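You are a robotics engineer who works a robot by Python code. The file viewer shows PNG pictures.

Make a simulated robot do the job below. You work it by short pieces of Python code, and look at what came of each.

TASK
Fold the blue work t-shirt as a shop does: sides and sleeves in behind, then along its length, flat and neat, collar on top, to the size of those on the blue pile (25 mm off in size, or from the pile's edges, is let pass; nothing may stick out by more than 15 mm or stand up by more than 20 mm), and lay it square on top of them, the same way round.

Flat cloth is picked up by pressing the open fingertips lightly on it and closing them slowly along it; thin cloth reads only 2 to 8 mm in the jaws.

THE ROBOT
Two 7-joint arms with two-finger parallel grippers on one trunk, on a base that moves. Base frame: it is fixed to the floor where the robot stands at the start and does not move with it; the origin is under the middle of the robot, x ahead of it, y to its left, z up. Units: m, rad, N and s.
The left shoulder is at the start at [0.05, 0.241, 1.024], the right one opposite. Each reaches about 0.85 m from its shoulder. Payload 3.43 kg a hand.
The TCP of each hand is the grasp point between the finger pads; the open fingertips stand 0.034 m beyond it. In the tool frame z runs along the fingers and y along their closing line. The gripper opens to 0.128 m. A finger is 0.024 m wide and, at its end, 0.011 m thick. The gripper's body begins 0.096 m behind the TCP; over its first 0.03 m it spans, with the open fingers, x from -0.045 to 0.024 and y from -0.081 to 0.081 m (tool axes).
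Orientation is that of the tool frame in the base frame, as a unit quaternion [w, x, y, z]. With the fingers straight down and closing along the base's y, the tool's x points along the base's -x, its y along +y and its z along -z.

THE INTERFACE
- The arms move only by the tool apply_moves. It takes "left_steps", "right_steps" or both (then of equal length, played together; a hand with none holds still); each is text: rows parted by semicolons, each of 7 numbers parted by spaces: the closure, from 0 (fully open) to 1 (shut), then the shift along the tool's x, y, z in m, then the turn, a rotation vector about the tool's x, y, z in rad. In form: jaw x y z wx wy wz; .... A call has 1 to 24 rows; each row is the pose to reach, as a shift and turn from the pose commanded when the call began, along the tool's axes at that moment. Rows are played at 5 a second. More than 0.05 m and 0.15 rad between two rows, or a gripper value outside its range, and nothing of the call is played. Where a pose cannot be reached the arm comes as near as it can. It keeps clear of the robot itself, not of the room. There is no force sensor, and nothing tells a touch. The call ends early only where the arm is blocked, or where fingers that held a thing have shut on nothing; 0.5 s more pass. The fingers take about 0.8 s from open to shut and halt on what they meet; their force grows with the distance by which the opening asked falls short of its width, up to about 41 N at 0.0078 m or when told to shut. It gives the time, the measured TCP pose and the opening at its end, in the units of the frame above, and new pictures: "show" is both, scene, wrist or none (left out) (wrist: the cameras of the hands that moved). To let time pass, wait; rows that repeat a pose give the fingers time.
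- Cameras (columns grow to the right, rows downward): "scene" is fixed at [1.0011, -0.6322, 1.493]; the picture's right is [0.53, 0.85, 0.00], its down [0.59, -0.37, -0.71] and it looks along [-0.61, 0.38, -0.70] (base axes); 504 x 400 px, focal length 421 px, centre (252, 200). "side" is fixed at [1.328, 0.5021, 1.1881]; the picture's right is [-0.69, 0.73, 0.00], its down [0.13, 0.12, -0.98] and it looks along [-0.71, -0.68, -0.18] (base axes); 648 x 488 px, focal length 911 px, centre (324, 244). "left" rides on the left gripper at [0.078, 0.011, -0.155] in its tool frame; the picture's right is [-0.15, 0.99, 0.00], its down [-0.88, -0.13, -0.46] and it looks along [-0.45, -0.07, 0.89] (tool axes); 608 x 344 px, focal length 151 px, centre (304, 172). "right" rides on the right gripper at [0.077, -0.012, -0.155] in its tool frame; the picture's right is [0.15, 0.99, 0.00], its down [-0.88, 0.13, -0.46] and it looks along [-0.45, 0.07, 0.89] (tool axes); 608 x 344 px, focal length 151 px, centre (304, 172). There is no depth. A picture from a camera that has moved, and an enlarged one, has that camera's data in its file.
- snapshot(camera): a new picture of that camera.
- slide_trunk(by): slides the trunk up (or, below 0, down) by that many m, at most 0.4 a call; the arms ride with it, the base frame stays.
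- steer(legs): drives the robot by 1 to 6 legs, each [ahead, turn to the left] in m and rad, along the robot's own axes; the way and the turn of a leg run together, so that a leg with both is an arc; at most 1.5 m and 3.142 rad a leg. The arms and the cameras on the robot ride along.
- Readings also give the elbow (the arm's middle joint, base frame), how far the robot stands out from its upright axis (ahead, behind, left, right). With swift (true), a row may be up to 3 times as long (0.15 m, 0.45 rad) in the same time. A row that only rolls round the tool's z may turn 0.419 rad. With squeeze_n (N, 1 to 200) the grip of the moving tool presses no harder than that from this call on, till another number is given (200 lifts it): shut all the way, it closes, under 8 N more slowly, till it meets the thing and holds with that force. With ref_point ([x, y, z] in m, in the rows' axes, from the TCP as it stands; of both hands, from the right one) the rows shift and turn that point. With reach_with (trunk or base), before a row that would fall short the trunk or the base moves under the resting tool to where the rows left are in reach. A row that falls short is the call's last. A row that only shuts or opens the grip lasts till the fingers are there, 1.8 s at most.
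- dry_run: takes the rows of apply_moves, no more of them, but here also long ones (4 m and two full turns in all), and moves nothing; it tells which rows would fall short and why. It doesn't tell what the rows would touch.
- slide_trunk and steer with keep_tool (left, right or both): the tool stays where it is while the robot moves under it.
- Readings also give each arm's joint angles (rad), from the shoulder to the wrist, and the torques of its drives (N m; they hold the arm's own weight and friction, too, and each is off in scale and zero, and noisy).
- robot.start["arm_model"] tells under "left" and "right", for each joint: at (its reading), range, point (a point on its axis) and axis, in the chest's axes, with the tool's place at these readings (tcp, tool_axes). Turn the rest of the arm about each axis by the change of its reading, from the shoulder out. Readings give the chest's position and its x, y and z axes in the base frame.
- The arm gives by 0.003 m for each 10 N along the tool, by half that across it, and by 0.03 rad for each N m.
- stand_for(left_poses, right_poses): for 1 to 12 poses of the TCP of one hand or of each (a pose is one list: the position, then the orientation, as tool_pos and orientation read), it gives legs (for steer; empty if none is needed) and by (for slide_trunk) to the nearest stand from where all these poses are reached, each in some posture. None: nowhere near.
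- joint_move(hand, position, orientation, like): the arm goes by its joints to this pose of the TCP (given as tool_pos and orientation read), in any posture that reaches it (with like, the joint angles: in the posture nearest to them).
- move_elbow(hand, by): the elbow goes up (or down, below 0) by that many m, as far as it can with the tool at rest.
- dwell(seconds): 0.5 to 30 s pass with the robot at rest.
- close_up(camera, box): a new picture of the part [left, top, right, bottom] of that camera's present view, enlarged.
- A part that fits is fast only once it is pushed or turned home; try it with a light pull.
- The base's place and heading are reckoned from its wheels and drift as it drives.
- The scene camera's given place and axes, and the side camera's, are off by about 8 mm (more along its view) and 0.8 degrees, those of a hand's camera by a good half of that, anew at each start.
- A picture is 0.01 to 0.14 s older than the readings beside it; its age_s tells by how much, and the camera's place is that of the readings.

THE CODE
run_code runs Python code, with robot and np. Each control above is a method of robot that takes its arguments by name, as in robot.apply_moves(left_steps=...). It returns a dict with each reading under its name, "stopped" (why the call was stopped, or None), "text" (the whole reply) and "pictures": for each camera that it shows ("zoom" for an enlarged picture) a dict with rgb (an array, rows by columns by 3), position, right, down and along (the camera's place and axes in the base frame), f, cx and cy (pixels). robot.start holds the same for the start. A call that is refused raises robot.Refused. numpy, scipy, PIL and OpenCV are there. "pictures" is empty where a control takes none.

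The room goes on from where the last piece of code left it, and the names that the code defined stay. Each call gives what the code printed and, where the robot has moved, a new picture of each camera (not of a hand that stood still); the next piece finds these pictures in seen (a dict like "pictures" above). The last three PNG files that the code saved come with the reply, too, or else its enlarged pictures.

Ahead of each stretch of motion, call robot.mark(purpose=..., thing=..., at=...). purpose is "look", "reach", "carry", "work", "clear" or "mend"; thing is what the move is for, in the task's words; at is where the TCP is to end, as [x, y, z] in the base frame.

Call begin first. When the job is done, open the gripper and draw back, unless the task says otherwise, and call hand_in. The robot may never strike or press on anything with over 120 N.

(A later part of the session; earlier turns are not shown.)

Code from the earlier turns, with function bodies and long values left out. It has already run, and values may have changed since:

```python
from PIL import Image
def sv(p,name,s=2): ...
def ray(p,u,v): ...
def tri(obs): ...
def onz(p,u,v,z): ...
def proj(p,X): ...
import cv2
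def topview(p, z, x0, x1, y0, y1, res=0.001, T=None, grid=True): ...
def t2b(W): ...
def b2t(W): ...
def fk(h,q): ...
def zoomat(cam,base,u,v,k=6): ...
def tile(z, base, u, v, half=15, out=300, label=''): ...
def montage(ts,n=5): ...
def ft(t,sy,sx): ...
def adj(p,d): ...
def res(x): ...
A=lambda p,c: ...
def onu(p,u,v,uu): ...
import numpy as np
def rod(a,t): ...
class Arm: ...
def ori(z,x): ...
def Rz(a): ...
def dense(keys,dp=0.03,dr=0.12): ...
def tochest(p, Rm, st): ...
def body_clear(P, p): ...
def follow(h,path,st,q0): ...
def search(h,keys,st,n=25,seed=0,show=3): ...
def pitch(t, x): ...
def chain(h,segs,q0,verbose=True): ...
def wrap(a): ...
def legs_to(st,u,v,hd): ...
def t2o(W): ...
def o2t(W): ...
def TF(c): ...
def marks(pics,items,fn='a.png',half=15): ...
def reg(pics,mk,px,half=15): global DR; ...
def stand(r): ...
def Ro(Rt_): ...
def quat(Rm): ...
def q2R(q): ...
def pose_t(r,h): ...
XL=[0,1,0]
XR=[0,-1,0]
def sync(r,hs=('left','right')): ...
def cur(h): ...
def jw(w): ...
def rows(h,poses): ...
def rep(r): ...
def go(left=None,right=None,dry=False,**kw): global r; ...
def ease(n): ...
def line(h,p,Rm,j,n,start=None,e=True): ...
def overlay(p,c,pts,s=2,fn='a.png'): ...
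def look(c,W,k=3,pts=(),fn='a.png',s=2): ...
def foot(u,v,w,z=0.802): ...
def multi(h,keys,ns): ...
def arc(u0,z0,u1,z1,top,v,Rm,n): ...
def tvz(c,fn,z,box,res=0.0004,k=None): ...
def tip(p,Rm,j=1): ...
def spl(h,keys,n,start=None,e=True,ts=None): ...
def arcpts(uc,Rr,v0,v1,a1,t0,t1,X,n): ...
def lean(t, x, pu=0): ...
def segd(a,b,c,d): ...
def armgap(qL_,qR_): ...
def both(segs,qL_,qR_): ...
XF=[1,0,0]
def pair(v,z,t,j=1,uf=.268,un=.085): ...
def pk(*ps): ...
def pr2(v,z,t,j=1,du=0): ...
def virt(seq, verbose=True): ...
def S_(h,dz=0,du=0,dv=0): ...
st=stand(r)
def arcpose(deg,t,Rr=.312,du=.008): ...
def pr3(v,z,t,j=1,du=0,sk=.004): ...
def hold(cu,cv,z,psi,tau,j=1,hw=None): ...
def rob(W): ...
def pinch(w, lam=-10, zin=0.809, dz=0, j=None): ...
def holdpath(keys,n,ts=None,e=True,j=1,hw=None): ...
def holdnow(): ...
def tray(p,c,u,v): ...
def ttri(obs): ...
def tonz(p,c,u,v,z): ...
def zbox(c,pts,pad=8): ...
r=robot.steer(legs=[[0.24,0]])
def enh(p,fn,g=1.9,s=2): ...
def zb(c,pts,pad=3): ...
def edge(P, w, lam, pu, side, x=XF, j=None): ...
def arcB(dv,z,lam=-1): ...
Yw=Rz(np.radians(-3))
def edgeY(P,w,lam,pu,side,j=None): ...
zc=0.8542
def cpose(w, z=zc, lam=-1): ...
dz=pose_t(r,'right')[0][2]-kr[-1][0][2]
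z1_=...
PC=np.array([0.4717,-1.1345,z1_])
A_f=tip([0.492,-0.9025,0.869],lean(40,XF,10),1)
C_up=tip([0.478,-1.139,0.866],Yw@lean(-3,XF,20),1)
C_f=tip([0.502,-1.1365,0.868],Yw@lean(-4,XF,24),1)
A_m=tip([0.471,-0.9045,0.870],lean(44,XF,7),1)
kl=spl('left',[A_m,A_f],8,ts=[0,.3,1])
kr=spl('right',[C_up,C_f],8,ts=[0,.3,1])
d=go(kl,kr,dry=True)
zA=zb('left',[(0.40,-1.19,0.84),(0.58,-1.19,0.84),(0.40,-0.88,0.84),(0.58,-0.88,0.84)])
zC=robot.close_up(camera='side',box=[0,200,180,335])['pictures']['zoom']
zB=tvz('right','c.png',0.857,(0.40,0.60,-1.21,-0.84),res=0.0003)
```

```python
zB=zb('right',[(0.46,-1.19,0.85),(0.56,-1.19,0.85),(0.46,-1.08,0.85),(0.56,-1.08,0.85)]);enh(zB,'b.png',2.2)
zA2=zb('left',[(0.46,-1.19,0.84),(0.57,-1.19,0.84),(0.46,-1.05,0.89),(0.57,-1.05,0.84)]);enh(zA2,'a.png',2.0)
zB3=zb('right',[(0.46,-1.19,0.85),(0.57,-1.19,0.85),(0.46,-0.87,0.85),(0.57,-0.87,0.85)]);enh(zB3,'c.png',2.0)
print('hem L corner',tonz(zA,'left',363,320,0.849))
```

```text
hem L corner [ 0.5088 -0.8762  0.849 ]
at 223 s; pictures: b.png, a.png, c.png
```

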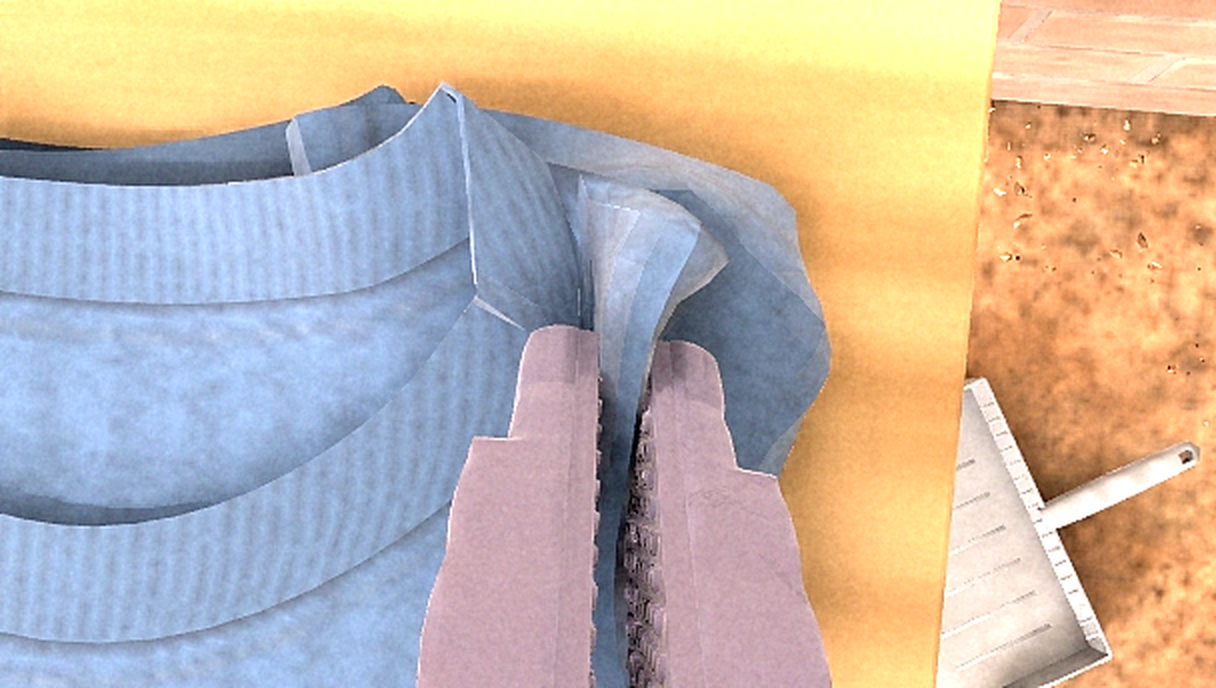

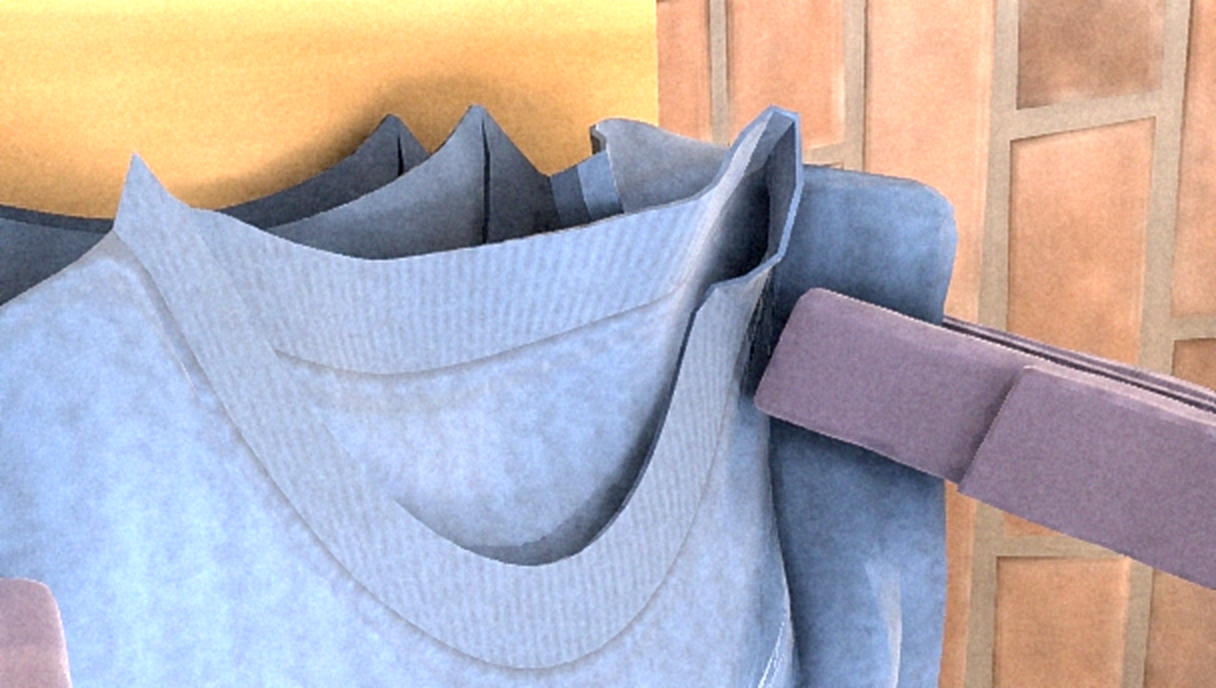

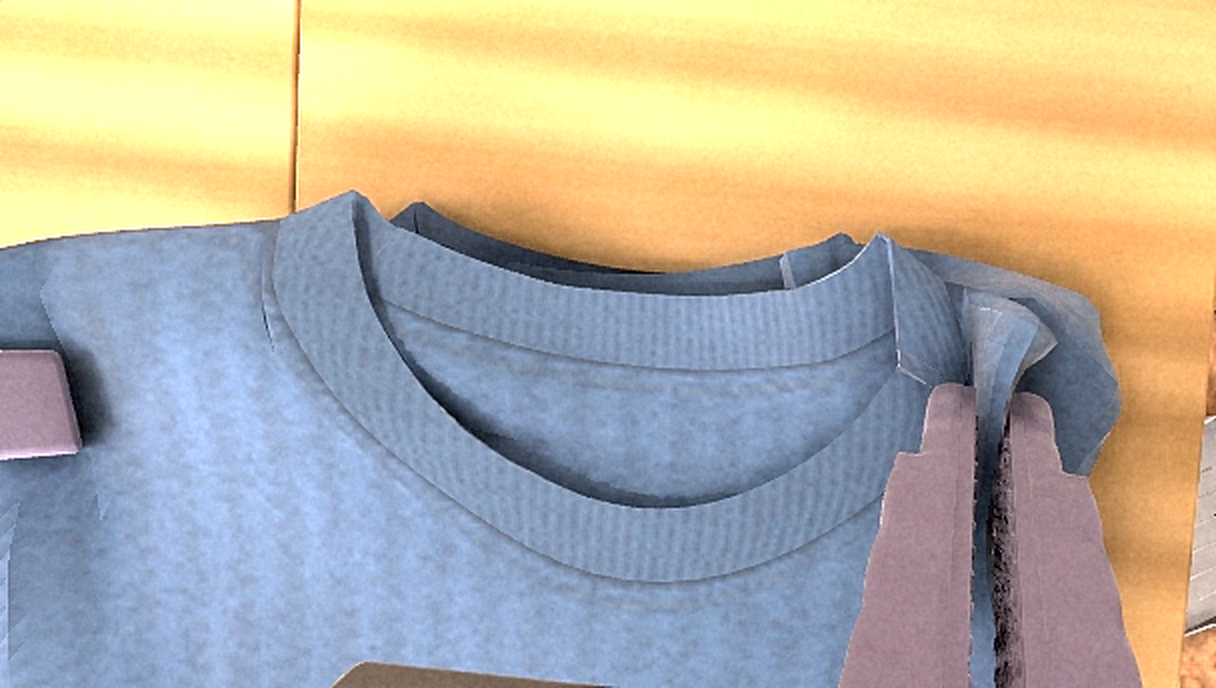

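```python
RA=lean(44,XF,10);ycA=np.array([0,np.cos(np.radians(44)),-np.sin(np.radians(44))]);tA=np.array([0.497,-0.903,0.867])
def aopen(w,d=(0,0,0)): return tip(tA-ycA*(w-0.004)/2+np.array(d),RA,jw(w))
PR=np.array([0.504,-1.1335,0.8575])
def ropen(w,dz=0,j=None):
    Rm=Yw@lean(-2,XF,24);yc=Yw@np.array([0,np.cos(np.radians(-2)),-np.sin(np.radians(-2))])
    return tip(PR+[0,0,dz]-w/2*yc,Rm,jw(w) if j is None else j)
kl=line('left',*tip(tA,RA,1),3);kr=line('right',*ropen(0.006,j=1),3)
kl+=[aopen(0.014),aopen(0.022),aopen(0.022)]+[aopen(0.022,(0,d,0.001)) for d in (0.008,0.018,0.03)]
kr+=[ropen(w,dz) for w,dz in [(0.016,0),(0.026,0.001),(0.036,0.002),(0.046,0.003),(0.056,0.004),(0.06,0.006)]]
VL=tip([0.47,-0.90,0.965],lean(12,XF,14),jw(0.022));VR=tip([0.47,-1.14,0.965],Yw@lean(0,XF,20),jw(0.06))
kl+=spl('left',[aopen(0.022,(0,0.042,0.03)),VL],9,start=kl[-1]);kr+=spl('right',[ropen(0.06,0.045),VR],9,start=kr[-1])
d=go(kl,kr,dry=True)
if 'every row' in d['text']:
    robot.mark(purpose='clear',thing='blue work t-shirt',at=[float(x) for x in t2o(kl[-1][0])])
    go(kl,kr,show='wrist')
    zA=tvz('left','a.png',0.857,(0.36,0.60,-1.21,-0.84),res=0.0003);zB=tvz('right','b.png',0.857,(0.36,0.60,-1.21,-0.84),res=0.0003)
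    zC=robot.close_up(camera='side',box=[0,200,180,335])['pictures']['zoom'];sv(zC,'c.png',2)
```

```text
every row is in reach
stopped: None t 226.9 stand [-0.153 -0.782 -0.262  1.224]
  left [ 0.4618 -0.8935  0.9982] off [ 0.0635 -0.4057  0.9309] ang 0.005 w 0.0218 q [ 1.49  0.27 -1.44  1.18  1.31 -1.35 -1.94] tq [16.82, -0.6, 4.45, -0.83, -0.21, 0.37, 0.03]
  right [ 0.4583 -1.1398  0.997 ] off [-0.1034 -0.457   0.0505] ang 0.005 w 0.0602 q [ 1.5   0.41 -1.43  0.99  1.34 -1.3  -2.77] tq [17.29, -0.28, 5.41, 0.72, -0.23, 0.44, -0.07]
at 227 s; pictures: scene, right, left, side, a.png, b.png, c.png
```

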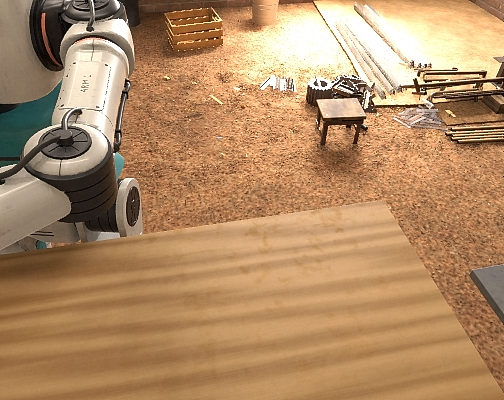

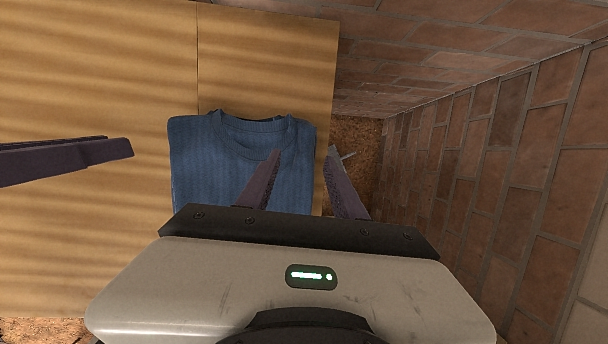

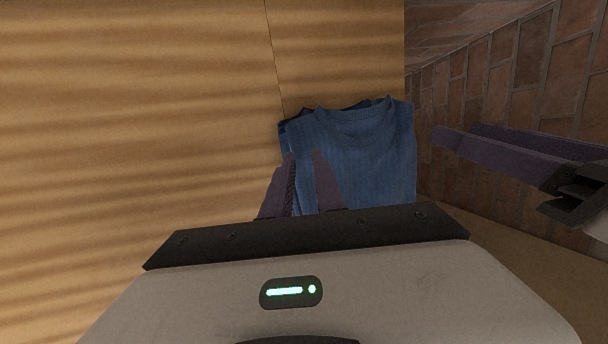

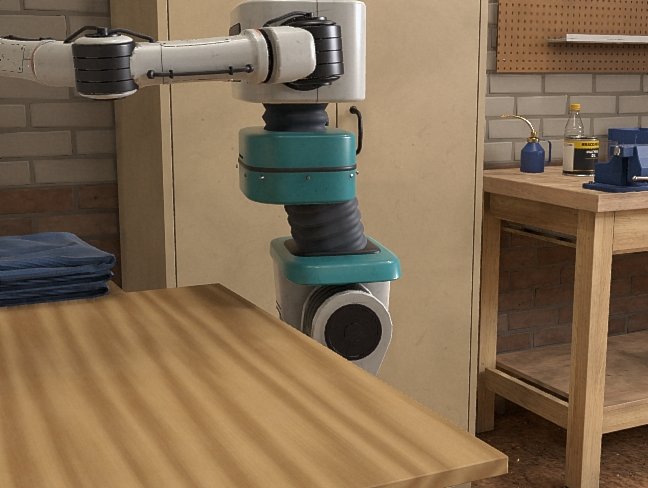

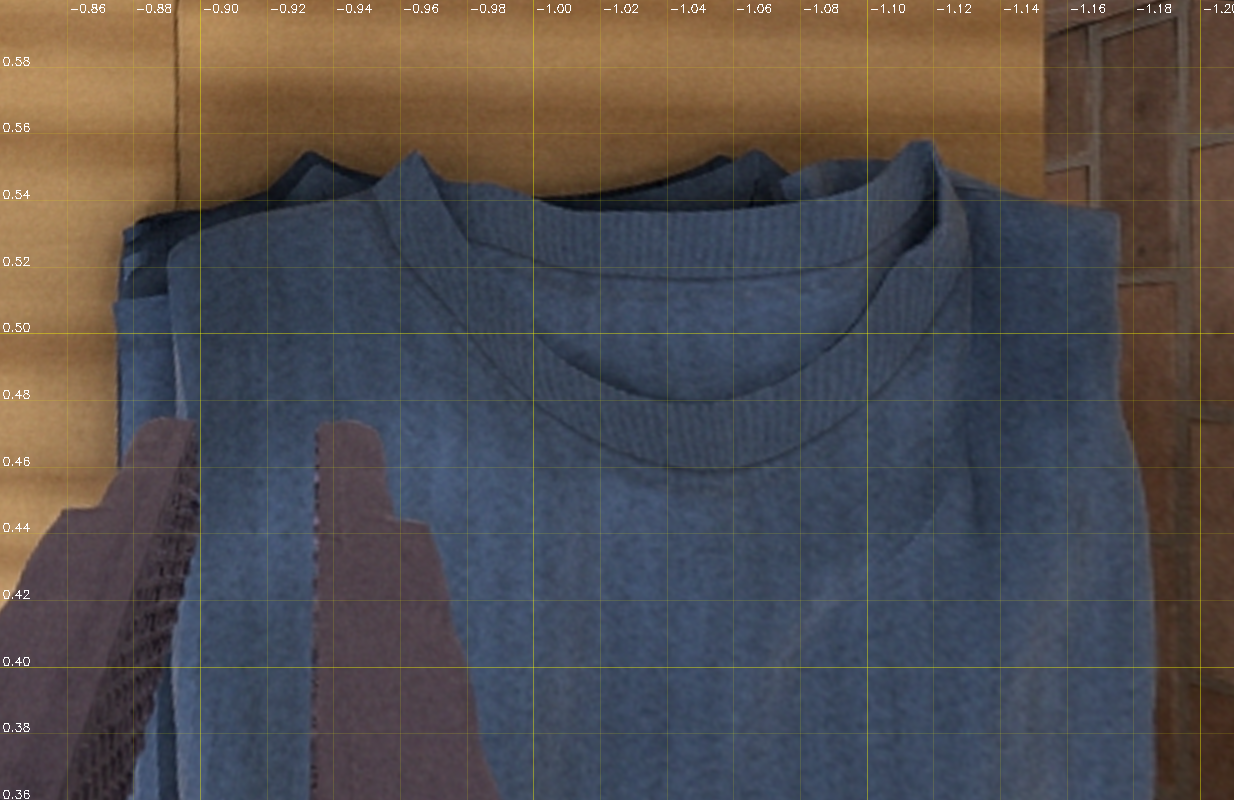

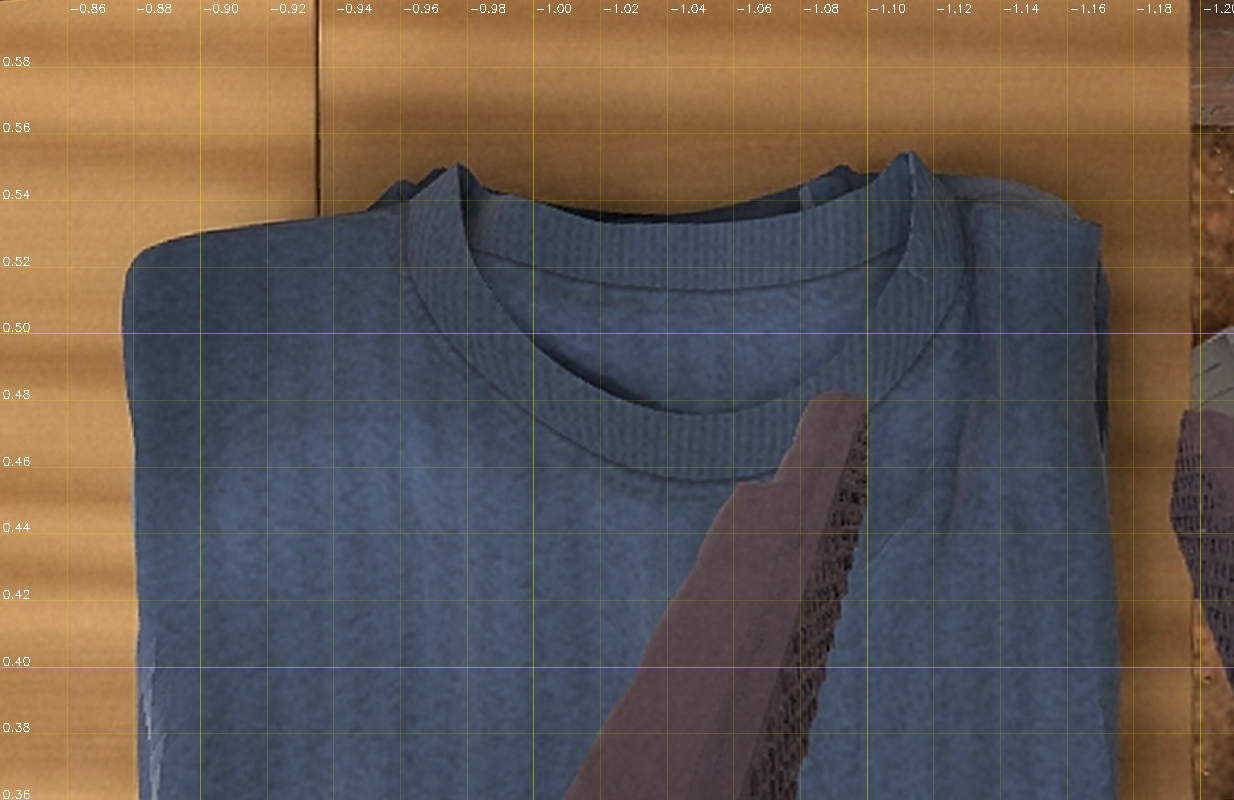

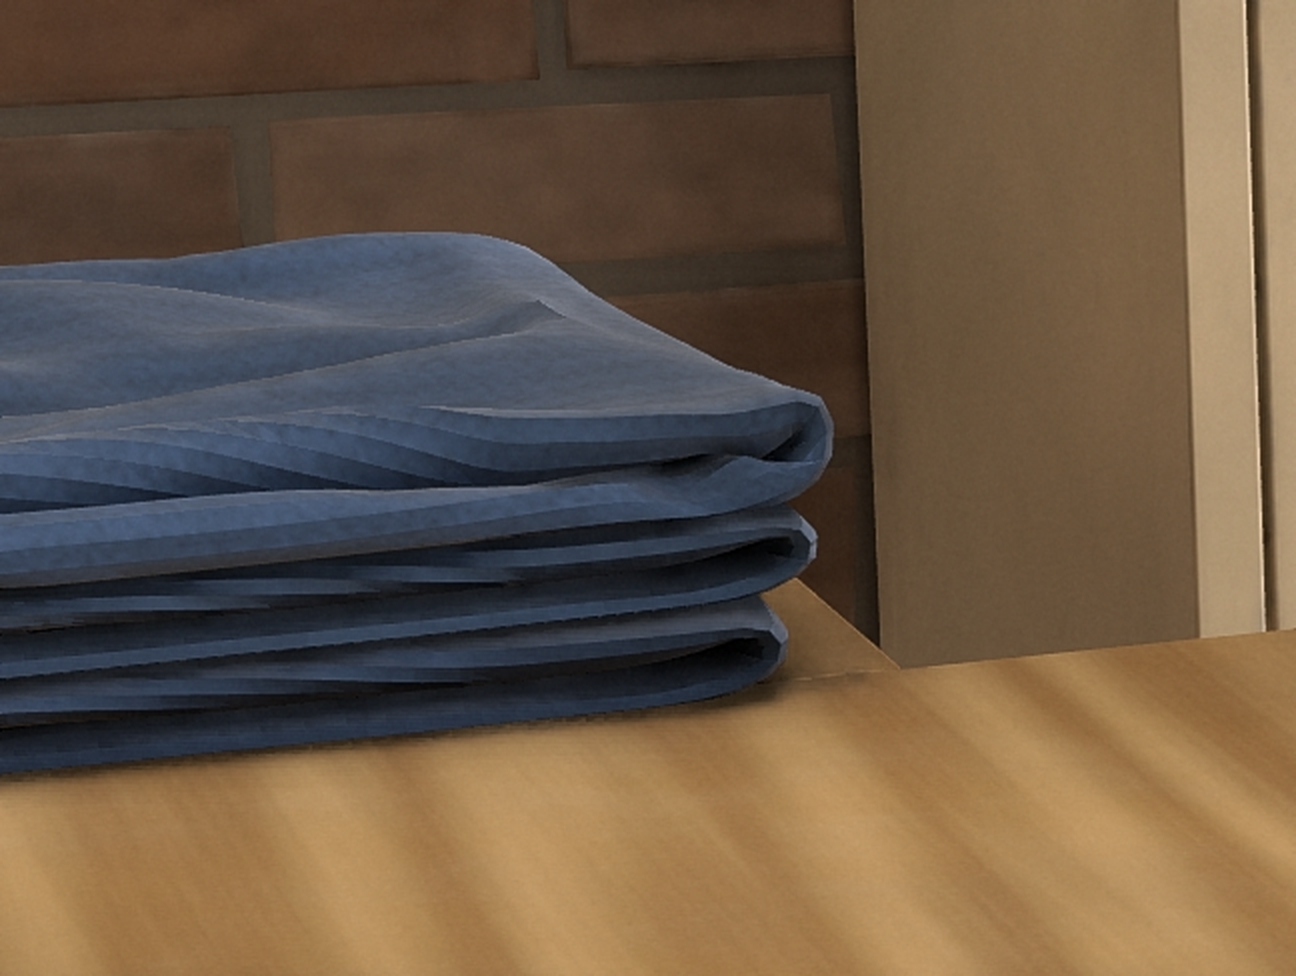

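```python
import inspect
print(rep(r))
```

```text
stopped: None t 226.9 stand [-0.153 -0.782 -0.262  1.224]
  left [ 0.4618 -0.8935  0.9982] off [ 0.0635 -0.4057  0.9309] ang 0.005 w 0.0218 q [ 1.49  0.27 -1.44  1.18  1.31 -1.35 -1.94] tq [16.82, -0.6, 4.45, -0.83, -0.21, 0.37, 0.03]
  right [ 0.4583 -1.1398  0.997 ] off [-0.1034 -0.457   0.0505] ang 0.005 w 0.0602 q [ 1.5   0.41 -1.43  0.99  1.34 -1.3  -2.77] tq [17.29, -0.28, 5.41, 0.72, -0.23, 0.44, -0.07]
None
at 227 s; pictures: none, as the robot has not moved
```

```python
zA=tvz('left','a.png',0.855,(0.14,0.62,-1.24,-0.80),0.0005)
zB=tvz('right','b.png',0.855,(0.14,0.62,-1.24,-0.80),0.0005)
zS=robot.snapshot(camera='side')['pictures']['side'];sv(zS,'s.png')
```

```text
at 227 s; pictures: a.png, b.png, s.png
```

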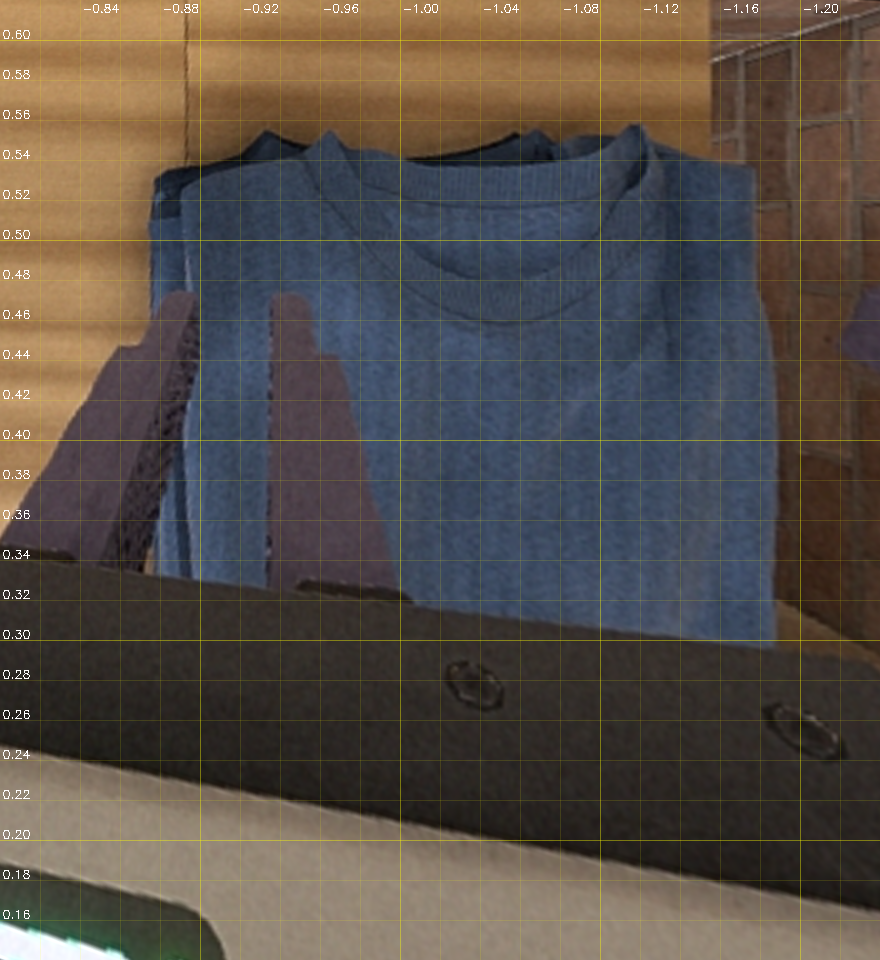

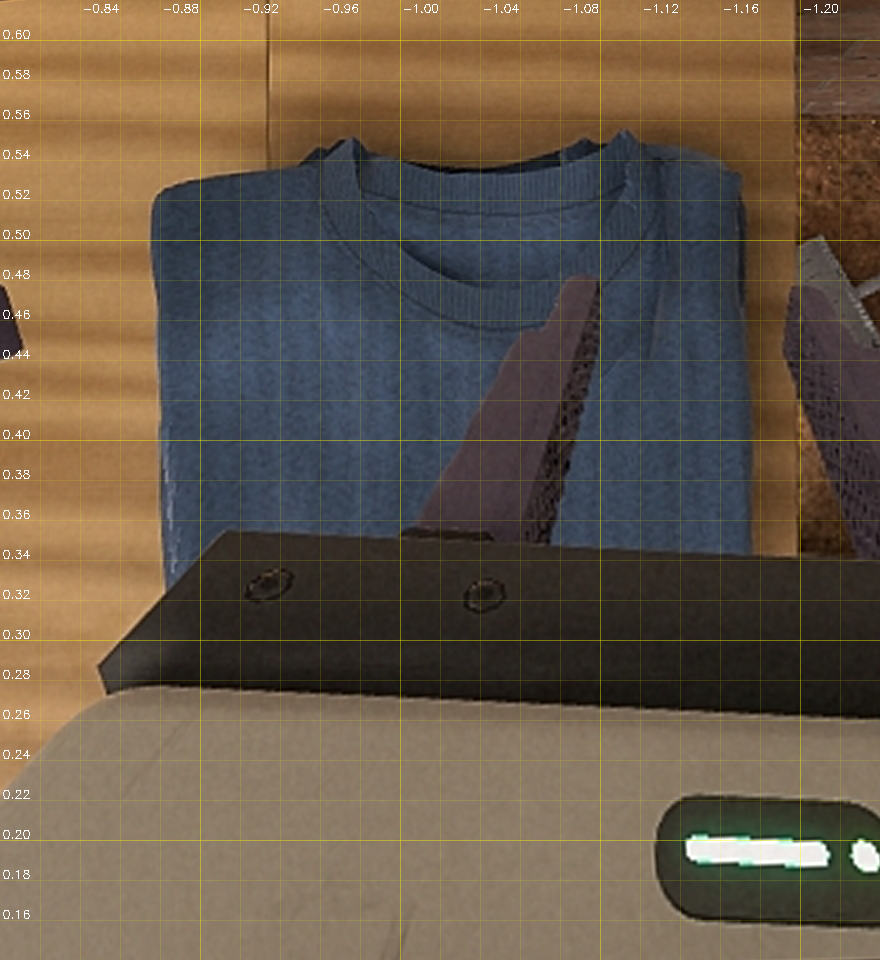

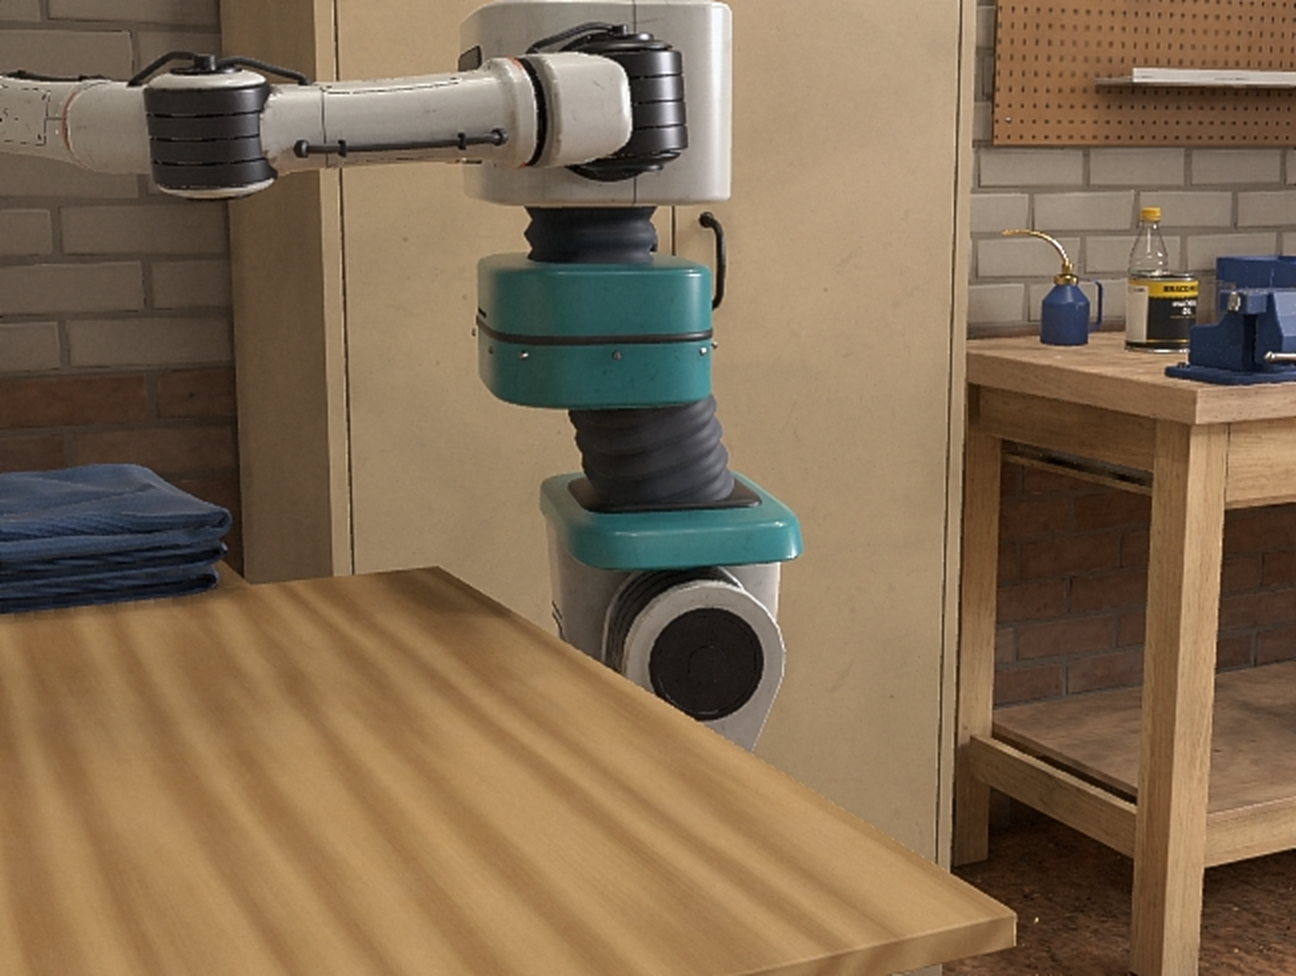

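```python
for z_,c in((zA,'left'),(zB,'right')): print(z_['rgb'].shape,z_['f'],tray(z_,c,0,0)[0])
```

```text
(344, 608, 3) 217.9 [ 0.4976 -0.8701  1.1624]
(344, 608, 3) 219.8 [ 0.4795 -1.1321  1.1746]
at 227 s; pictures: none, as the robot has not moved
```

```python
def tiles(c,box,nu,nv,z=0.855,m=0.025):
    out=[];us=np.linspace(box[0],box[1],nu+1);vs=np.linspace(box[2],box[3],nv+1)
    for i in range(nu):
        for j in range(nv):
            pts=[[u,v,z] for u in(us[i]-m,us[i+1]+m) for v in(vs[j]-m,vs[j+1]+m)]
            out.append(((us[i],us[i+1],vs[j],vs[j+1]),zb(c,pts,pad=1)))
    return out
def mosaic(T_,c,z,box,res):
    xs=np.arange(box[1],box[0],-res);ys=np.arange(box[3],box[2],-res);X,Y=np.meshgrid(xs,ys,indexing='ij')
    im=np.zeros(X.shape+(3,),np.float32)
    W=TF(c)(np.stack([X,Y,np.full_like(X,z)],-1))
    for b,p in T_:
        mk=(X>=b[0]-1e-6)&(X<=b[1]+1e-6)&(Y>=b[2]-1e-6)&(Y<=b[3]+1e-6)
        uv=proj(A(p,c),W).astype(np.float32)
        t=cv2.remap(p['rgb'],uv[...,0]-0.5,uv[...,1]-0.5,cv2.INTER_LINEAR);im[mk]=t[mk]
    return im
BX=(0.32,0.58,-1.21,-0.85)
TL=tiles('left',BX,3,2,m=0.015);TR=tiles('right',BX,3,2,m=0.015)
print([round(p['f']) for b,p in TL],[round(p['f']) for b,p in TR])
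mL=mosaic(TL,'left',0.855,BX,0.0003);mR=mosaic(TR,'right',0.855,BX,0.0003)
for m_,fn in((mL,'a.png'),(mR,'b.png')):
    Image.fromarray((np.clip((m_/255)**0.9*1.7,0,1)*255).astype(np.uint8)).save(fn)
```

```text
[796, 741, 758, 704, 721, 667] [874, 840, 803, 768, 734, 701]
at 227 s; pictures: a.png, b.png
```

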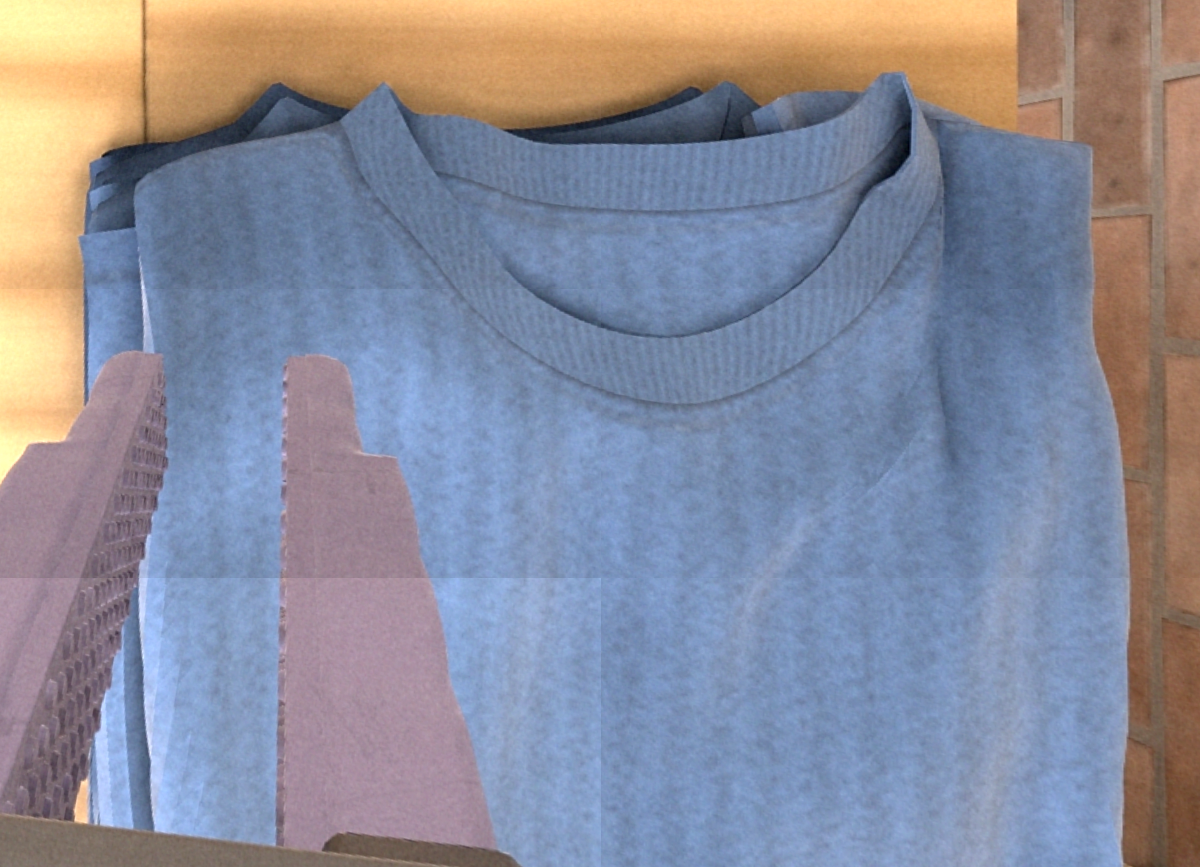

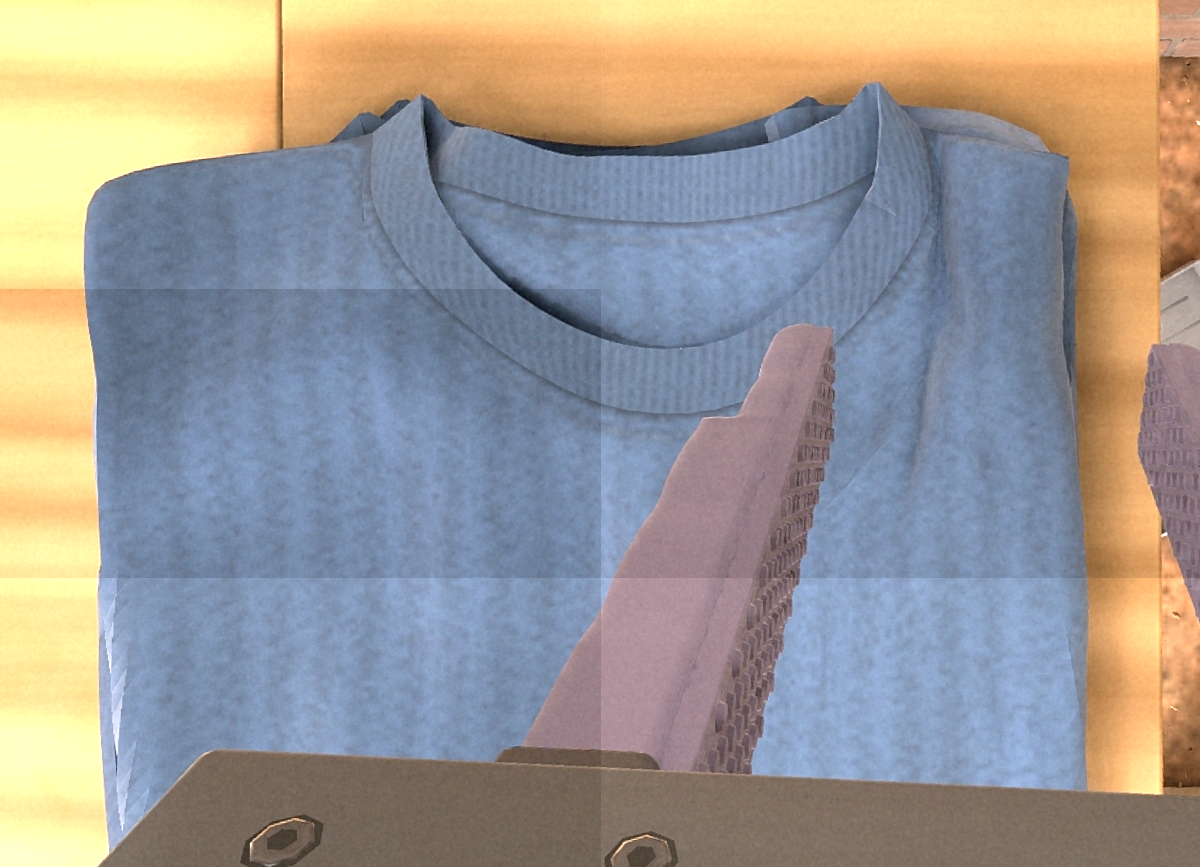

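```python
def mosaic2(T_,c,z,box,res,du=0):
    xs=np.arange(box[1],box[0],-res);ys=np.arange(box[3],box[2],-res);X,Y=np.meshgrid(xs,ys,indexing='ij')
    acc=np.zeros(X.shape,np.float32);wt=np.zeros(X.shape,np.float32)
    W=TF(c)(np.stack([X+du,Y,np.full_like(X,z)],-1))
    for b,p in T_:
        if 'hp' not in p:
            g=np.log(p['rgb'].astype(np.float32).mean(2)+8);p['hp']=cv2.GaussianBlur(g,(0,0),1.2)-cv2.GaussianBlur(g,(0,0),9)
        uv=proj(A(p,c),W).astype(np.float32);H_,W_=p['hp'].shape
        w=np.clip(np.minimum(np.minimum(uv[...,0],W_-uv[...,0]),np.minimum(uv[...,1],H_-uv[...,1]))/30,0,1)
        acc+=w*cv2.remap(p['hp'],uv[...,0]-0.5,uv[...,1]-0.5,cv2.INTER_LINEAR);wt+=w
    return np.clip(acc/(wt+1e-6),-0.06,0.06)
def sweep(TL,TR,box,du,zs=np.arange(0.835,0.895,0.001),res=0.0005,sg=9):
    S=[]
    for z in zs:
        a=mosaic2(TL,'left',z,box,res);b=mosaic2(TR,'right',z,box,res,du)
        G=lambda x:cv2.GaussianBlur(x,(0,0),sg)
        S.append(G(a*b)/np.sqrt(G(a*a)*G(b*b)+1e-12))
    S=np.array(S);return zs[S.argmax(0)],S.max(0)
for du in(-0.002,-0.003,-0.004):
    Z,Q=sweep(TL,TR,BX,du,zs=np.arange(0.838,0.885,0.001),res=0.001,sg=5);print(du,np.median(Q[60:220,100:300]))
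```

```text
-0.002 0.48973438
-0.003 0.5765195
-0.004 0.52039754
at 227 s; pictures: none, as the robot has not moved
```

```python
def showZ(Z,Q,box,res,fn,q=0.4,s=2):
    c=cv2.applyColorMap(np.clip((Z-0.84)/0.04*255,0,255).astype(np.uint8),cv2.COLORMAP_TURBO)[...,::-1].copy();c[Q<q]=40
    c=cv2.resize(c,None,fx=s,fy=s,interpolation=cv2.INTER_NEAREST)
    for u in np.arange(np.ceil(box[0]*50)/50+0.0,box[1]-1e-6,0.02):
        for v in np.arange(np.ceil(box[2]*50)/50,box[3]-1e-6,0.02):
            i=int((box[1]-u)/res);j=int((box[3]-v)/res)
            if i<Z.shape[0] and j<Z.shape[1] and Q[i,j]>=q: cv2.putText(c,'%d'%round((Z[i,j]-0.8)*1000),(j*s-10,i*s+5),0,0.5,(255,255,255),2);cv2.putText(c,'%d'%round((Z[i,j]-0.8)*1000),(j*s-10,i*s+5),0,0.5,(0,0,0),1)
        cv2.putText(c,'%.2f'%u,(0,int((box[1]-u)/res)*s),0,0.4,(255,255,255),1)
    for v in np.arange(np.ceil(box[2]*50)/50,box[3]-1e-6,0.02): cv2.putText(c,'%.2f'%v,(int((box[3]-v)/res)*s-18,12),0,0.4,(255,255,255),1)
    Image.fromarray(c).save(fn)
Z,Q=sweep(TL,TR,BX,-0.003,zs=np.arange(0.835,0.89,0.001),res=0.0006,sg=8)
showZ(Z,Q,BX,0.0006,'a.png')
```

```text
at 227 s; pictures: a.png
```

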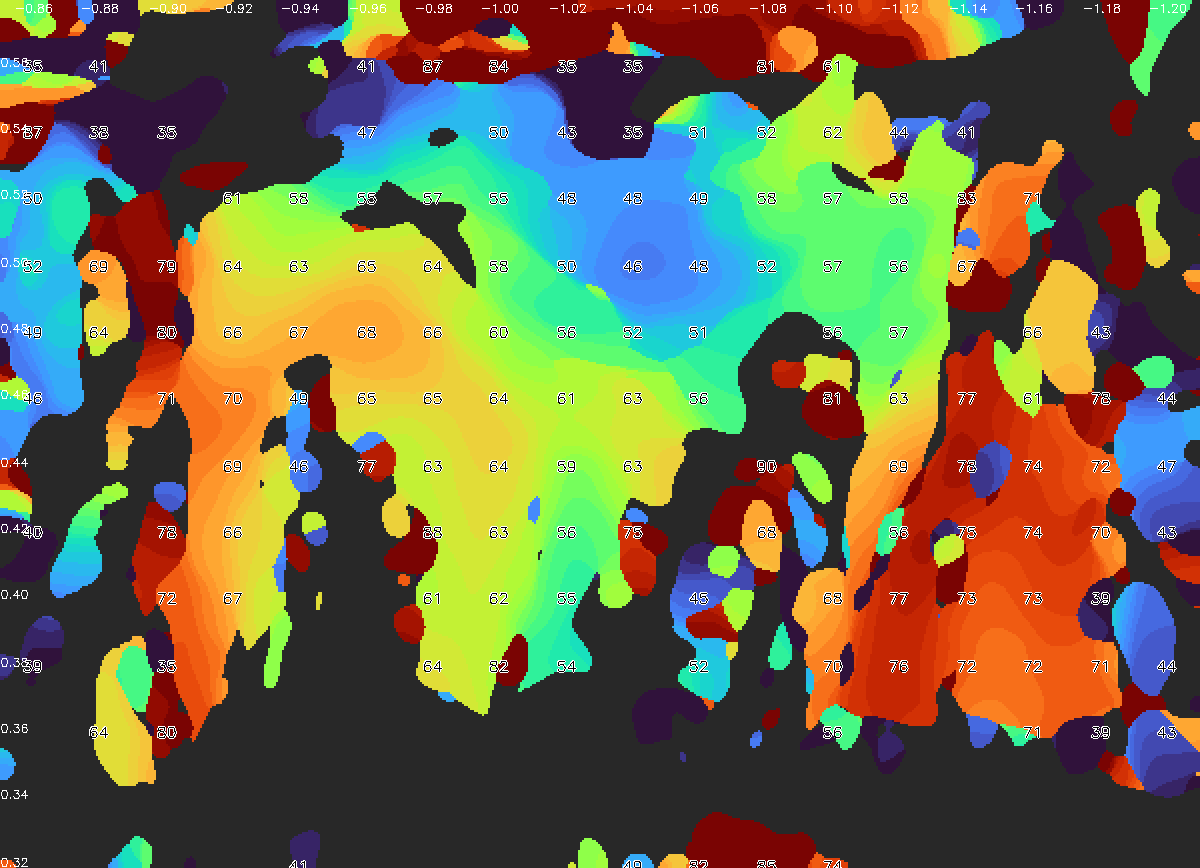

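```python
zS=robot.close_up(camera='side',box=[0,215,135,317])['pictures']['zoom'];enh(zS,'s.png',2.0)
print(XF.round(2),XL.round(2),XR.round(2),sep='\n')
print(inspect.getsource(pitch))
st=stand(r);print(st)
print([k for k in r.keys()])
for h in('left','right'): print(h,[j['range'] for j in robot.start['arm_model'][h]['joints']] if 'joints' in robot.start['arm_model'][h] else robot.start['arm_model'][h].keys())
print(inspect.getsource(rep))
```

```text
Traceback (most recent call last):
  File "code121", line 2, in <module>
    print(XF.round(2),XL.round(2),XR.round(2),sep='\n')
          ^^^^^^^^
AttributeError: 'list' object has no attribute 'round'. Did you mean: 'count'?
at 227 s; pictures: s.png
```

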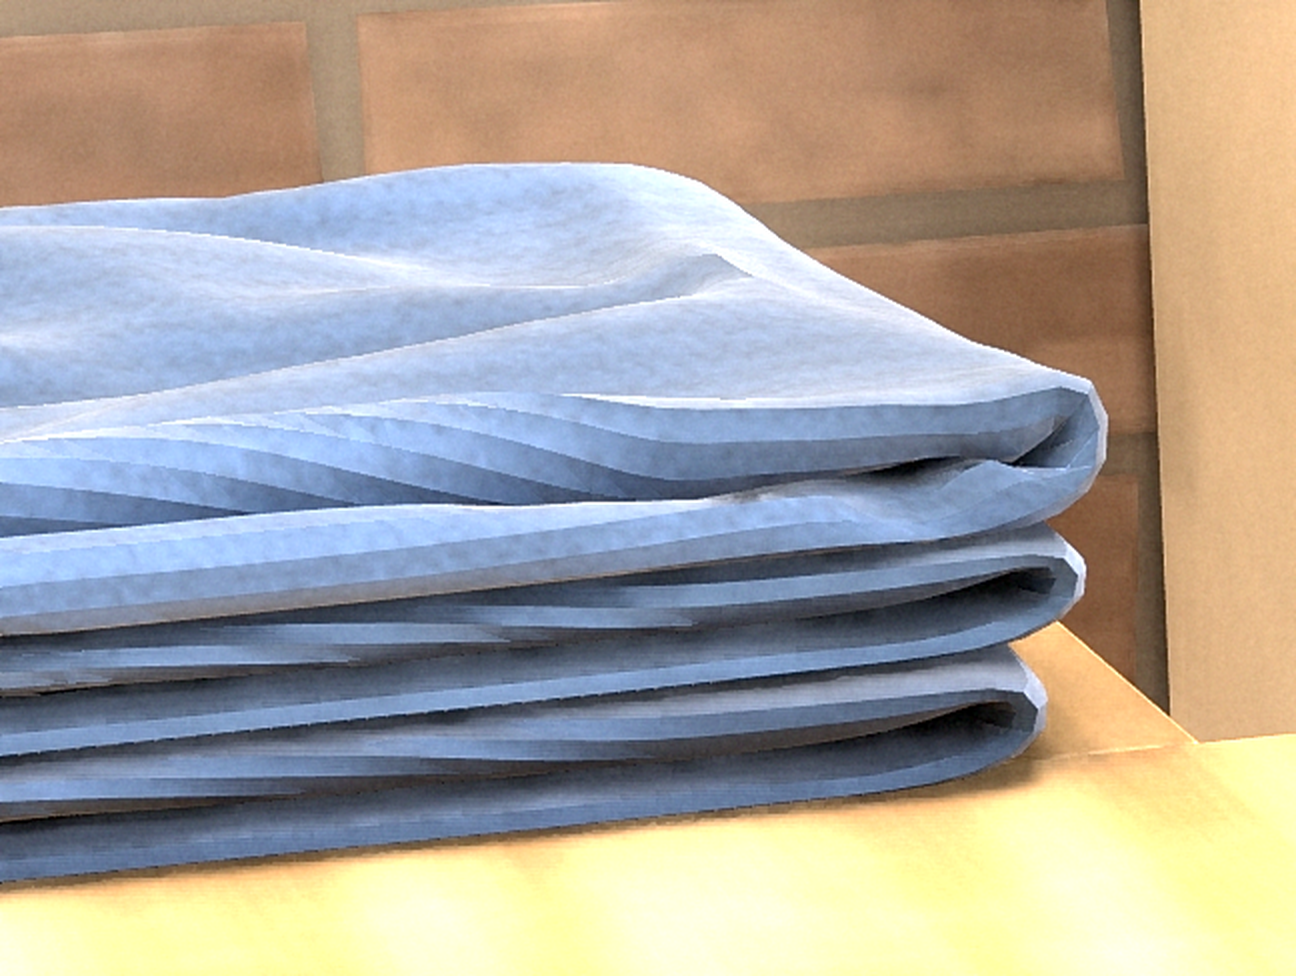

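```python
def onv(p,c,x,y,v):
    o,d=tray(p,c,x/2,y/2);return (o+d*(v-o[1])/d[1]).round(4)
print(tray(zS,'side',0,0)[0])
for nm,x,y,v in[('table at pile',500,835,-0.888),('pile top',500,590,-0.888),('hem tube top',500,507,-0.888),('top tube',500,395,-0.90),('top tube x0',5,440,-0.90),('fold top',1070,375,-0.895),('fold nose',1108,440,-0.89),('pile nose',1085,575,-0.89),('peak',715,255,-1.02),('peak',715,255,-1.05),('farcorner',620,163,-1.15),('farcorner',620,163,-1.17),('far x0',5,207,-1.16),('far x0',5,207,-1.12),('hump',50,226,-1.05),('hump',50,226,-1.1)]:
    print(nm,onv(zS,'side',x,y,v))
print(XF,XL,XR); st=stand(r); print(st)
```

```text
[0.563  0.718  1.1898]
table at pile [ 0.3119 -0.888   0.7975]
pile top [ 0.3094 -0.888   0.8433]
hem tube top [ 0.3086 -0.888   0.8587]
top tube [ 0.3056 -0.9     0.8771]
top tube x0 [ 0.3919 -0.9     0.8764]
fold top [ 0.2023 -0.895   0.8728]
fold nose [ 0.1968 -0.89    0.8607]
pile nose [ 0.2023 -0.89    0.8353]
peak [ 0.2436 -1.02    0.8785]
peak [ 0.2381 -1.05    0.8731]
farcorner [ 0.2385 -1.15    0.8766]
farcorner [ 0.235  -1.17    0.8732]
far x0 [ 0.3614 -1.16    0.8751]
far x0 [ 0.3657 -1.12    0.8818]
hump [ 0.3651 -1.05    0.8891]
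hump [ 0.3595 -1.1     0.8806]
[1, 0, 0] [0, 1, 0] [0, -1, 0]
(-0.1532544153901128, -0.7821121524116428, -0.26189649390747016, 1.2243)
at 227 s; pictures: none, as the robot has not moved
```

```python
qL0=np.array(r['left_joint angles']);qR0=np.array(r['right_joint angles'])
for X_,nm in((XL,'XL'),(XR,'XR')):
    for ln in(0,10,20):
        Rm=lean(ln,X_,0)
        ks=[tip([0.44,-0.915,0.93],Rm,0.1),tip([0.43,-0.915,0.853],Rm,0.1),tip([0.43,-0.90,0.853],Rm,0.1)]
        path=[p[:2] for p in spl('left',ks,20,e=False)]
        o=follow('left',path,st,qL0);print(nm,ln,len(o[3]),'e%.3f mg%.2f cl%.3f'%o[:3],o[3][-1].round(2))
for pu in(10,15,20):
    Rm=Yw@lean(0,XF,pu)
    path=[p[:2] for p in spl('right',[tip([0.42,-1.137,0.855],Rm,0.9)],20,e=False)]
    o=follow('right',path,st,qR0);print(pu,len(o[3]),'e%.3f mg%.2f cl%.3f'%o[:3],o[3][-1].round(2))
```

```text
XL 0 20 e0.000 mg0.30 cl0.084 [ 1.4  -0.03 -1.61  0.67  1.49 -1.42 -0.61]
XL 10 20 e0.000 mg0.51 cl0.110 [ 1.36  0.17 -1.54  0.92  1.51 -1.29 -0.57]
XL 20 20 e0.000 mg0.61 cl0.125 [ 1.29  0.31 -1.45  1.07  1.52 -1.17 -0.6 ]
XR 0 11 e0.049 mg0.00 cl0.107 [ 1.56  0.06 -1.55  0.8   1.57 -1.44 -3.  ]
XR 10 11 e0.033 mg0.00 cl0.124 [ 1.53  0.2  -1.54  0.99  1.57 -1.33 -3.  ]
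XR 20 11 e0.023 mg0.00 cl0.134 [ 1.51  0.32 -1.53  1.14  1.57 -1.21 -3.  ]
10 20 e0.000 mg0.23 cl0.148 [ 1.41  0.4  -1.62  0.95  1.45 -1.23 -2.77]
15 20 e0.000 mg0.24 cl0.152 [ 1.4   0.49 -1.63  1.11  1.38 -1.14 -2.68]
20 20 e0.000 mg0.25 cl0.153 [ 1.39  0.56 -1.65  1.25  1.3  -1.05 -2.58]
at 227 s; pictures: none, as the robot has not moved
```

```python
RL=lean(3,XL,0);RR=Yw@lean(0,XF,12)
L=spl('left',[tip([0.425,-0.906,0.905],RL,0.0)],16)
R_=spl('right',[tip([0.42,-1.137,0.905],RR,jw(0.016))],16)
d=go(L,R_,dry=True)
if 'every row' in d['text']:
    robot.mark(purpose='reach',thing='blue work t-shirt',at=[float(x) for x in t2o(L[-1][0])])
    go(L,R_)
    zA=tvz('left','a.png',0.86,(0.14,0.62,-1.10,-0.80),0.0005)
    zB=tvz('right','b.png',0.86,(0.14,0.62,-1.24,-0.84),0.0005)
```

```text
every row is in reach
stopped: None t 230.8 stand [-0.153 -0.782 -0.262  1.221]
  left [ 0.4247 -0.9043  0.9394] off [-0.2803 -0.0979  0.4466] ang 0.002 w 0.128 q [ 1.41  0.05 -1.4   0.84  1.37 -1.54 -0.54] tq [18.39, -1.47, 3.08, -0.05, -0.01, 0.09, -0.04]
  right [ 0.4134 -1.137   0.938 ] off [ 0.4682 -0.3748 -0.257 ] ang 0.003 w 0.0153 q [ 1.44  0.46 -1.49  1.07  1.37 -1.34 -2.73] tq [17.5, -0.39, 5.35, 0.79, -0.14, 0.2, -0.04]
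at 231 s; pictures: scene, right, left, side, a.png, b.png
```

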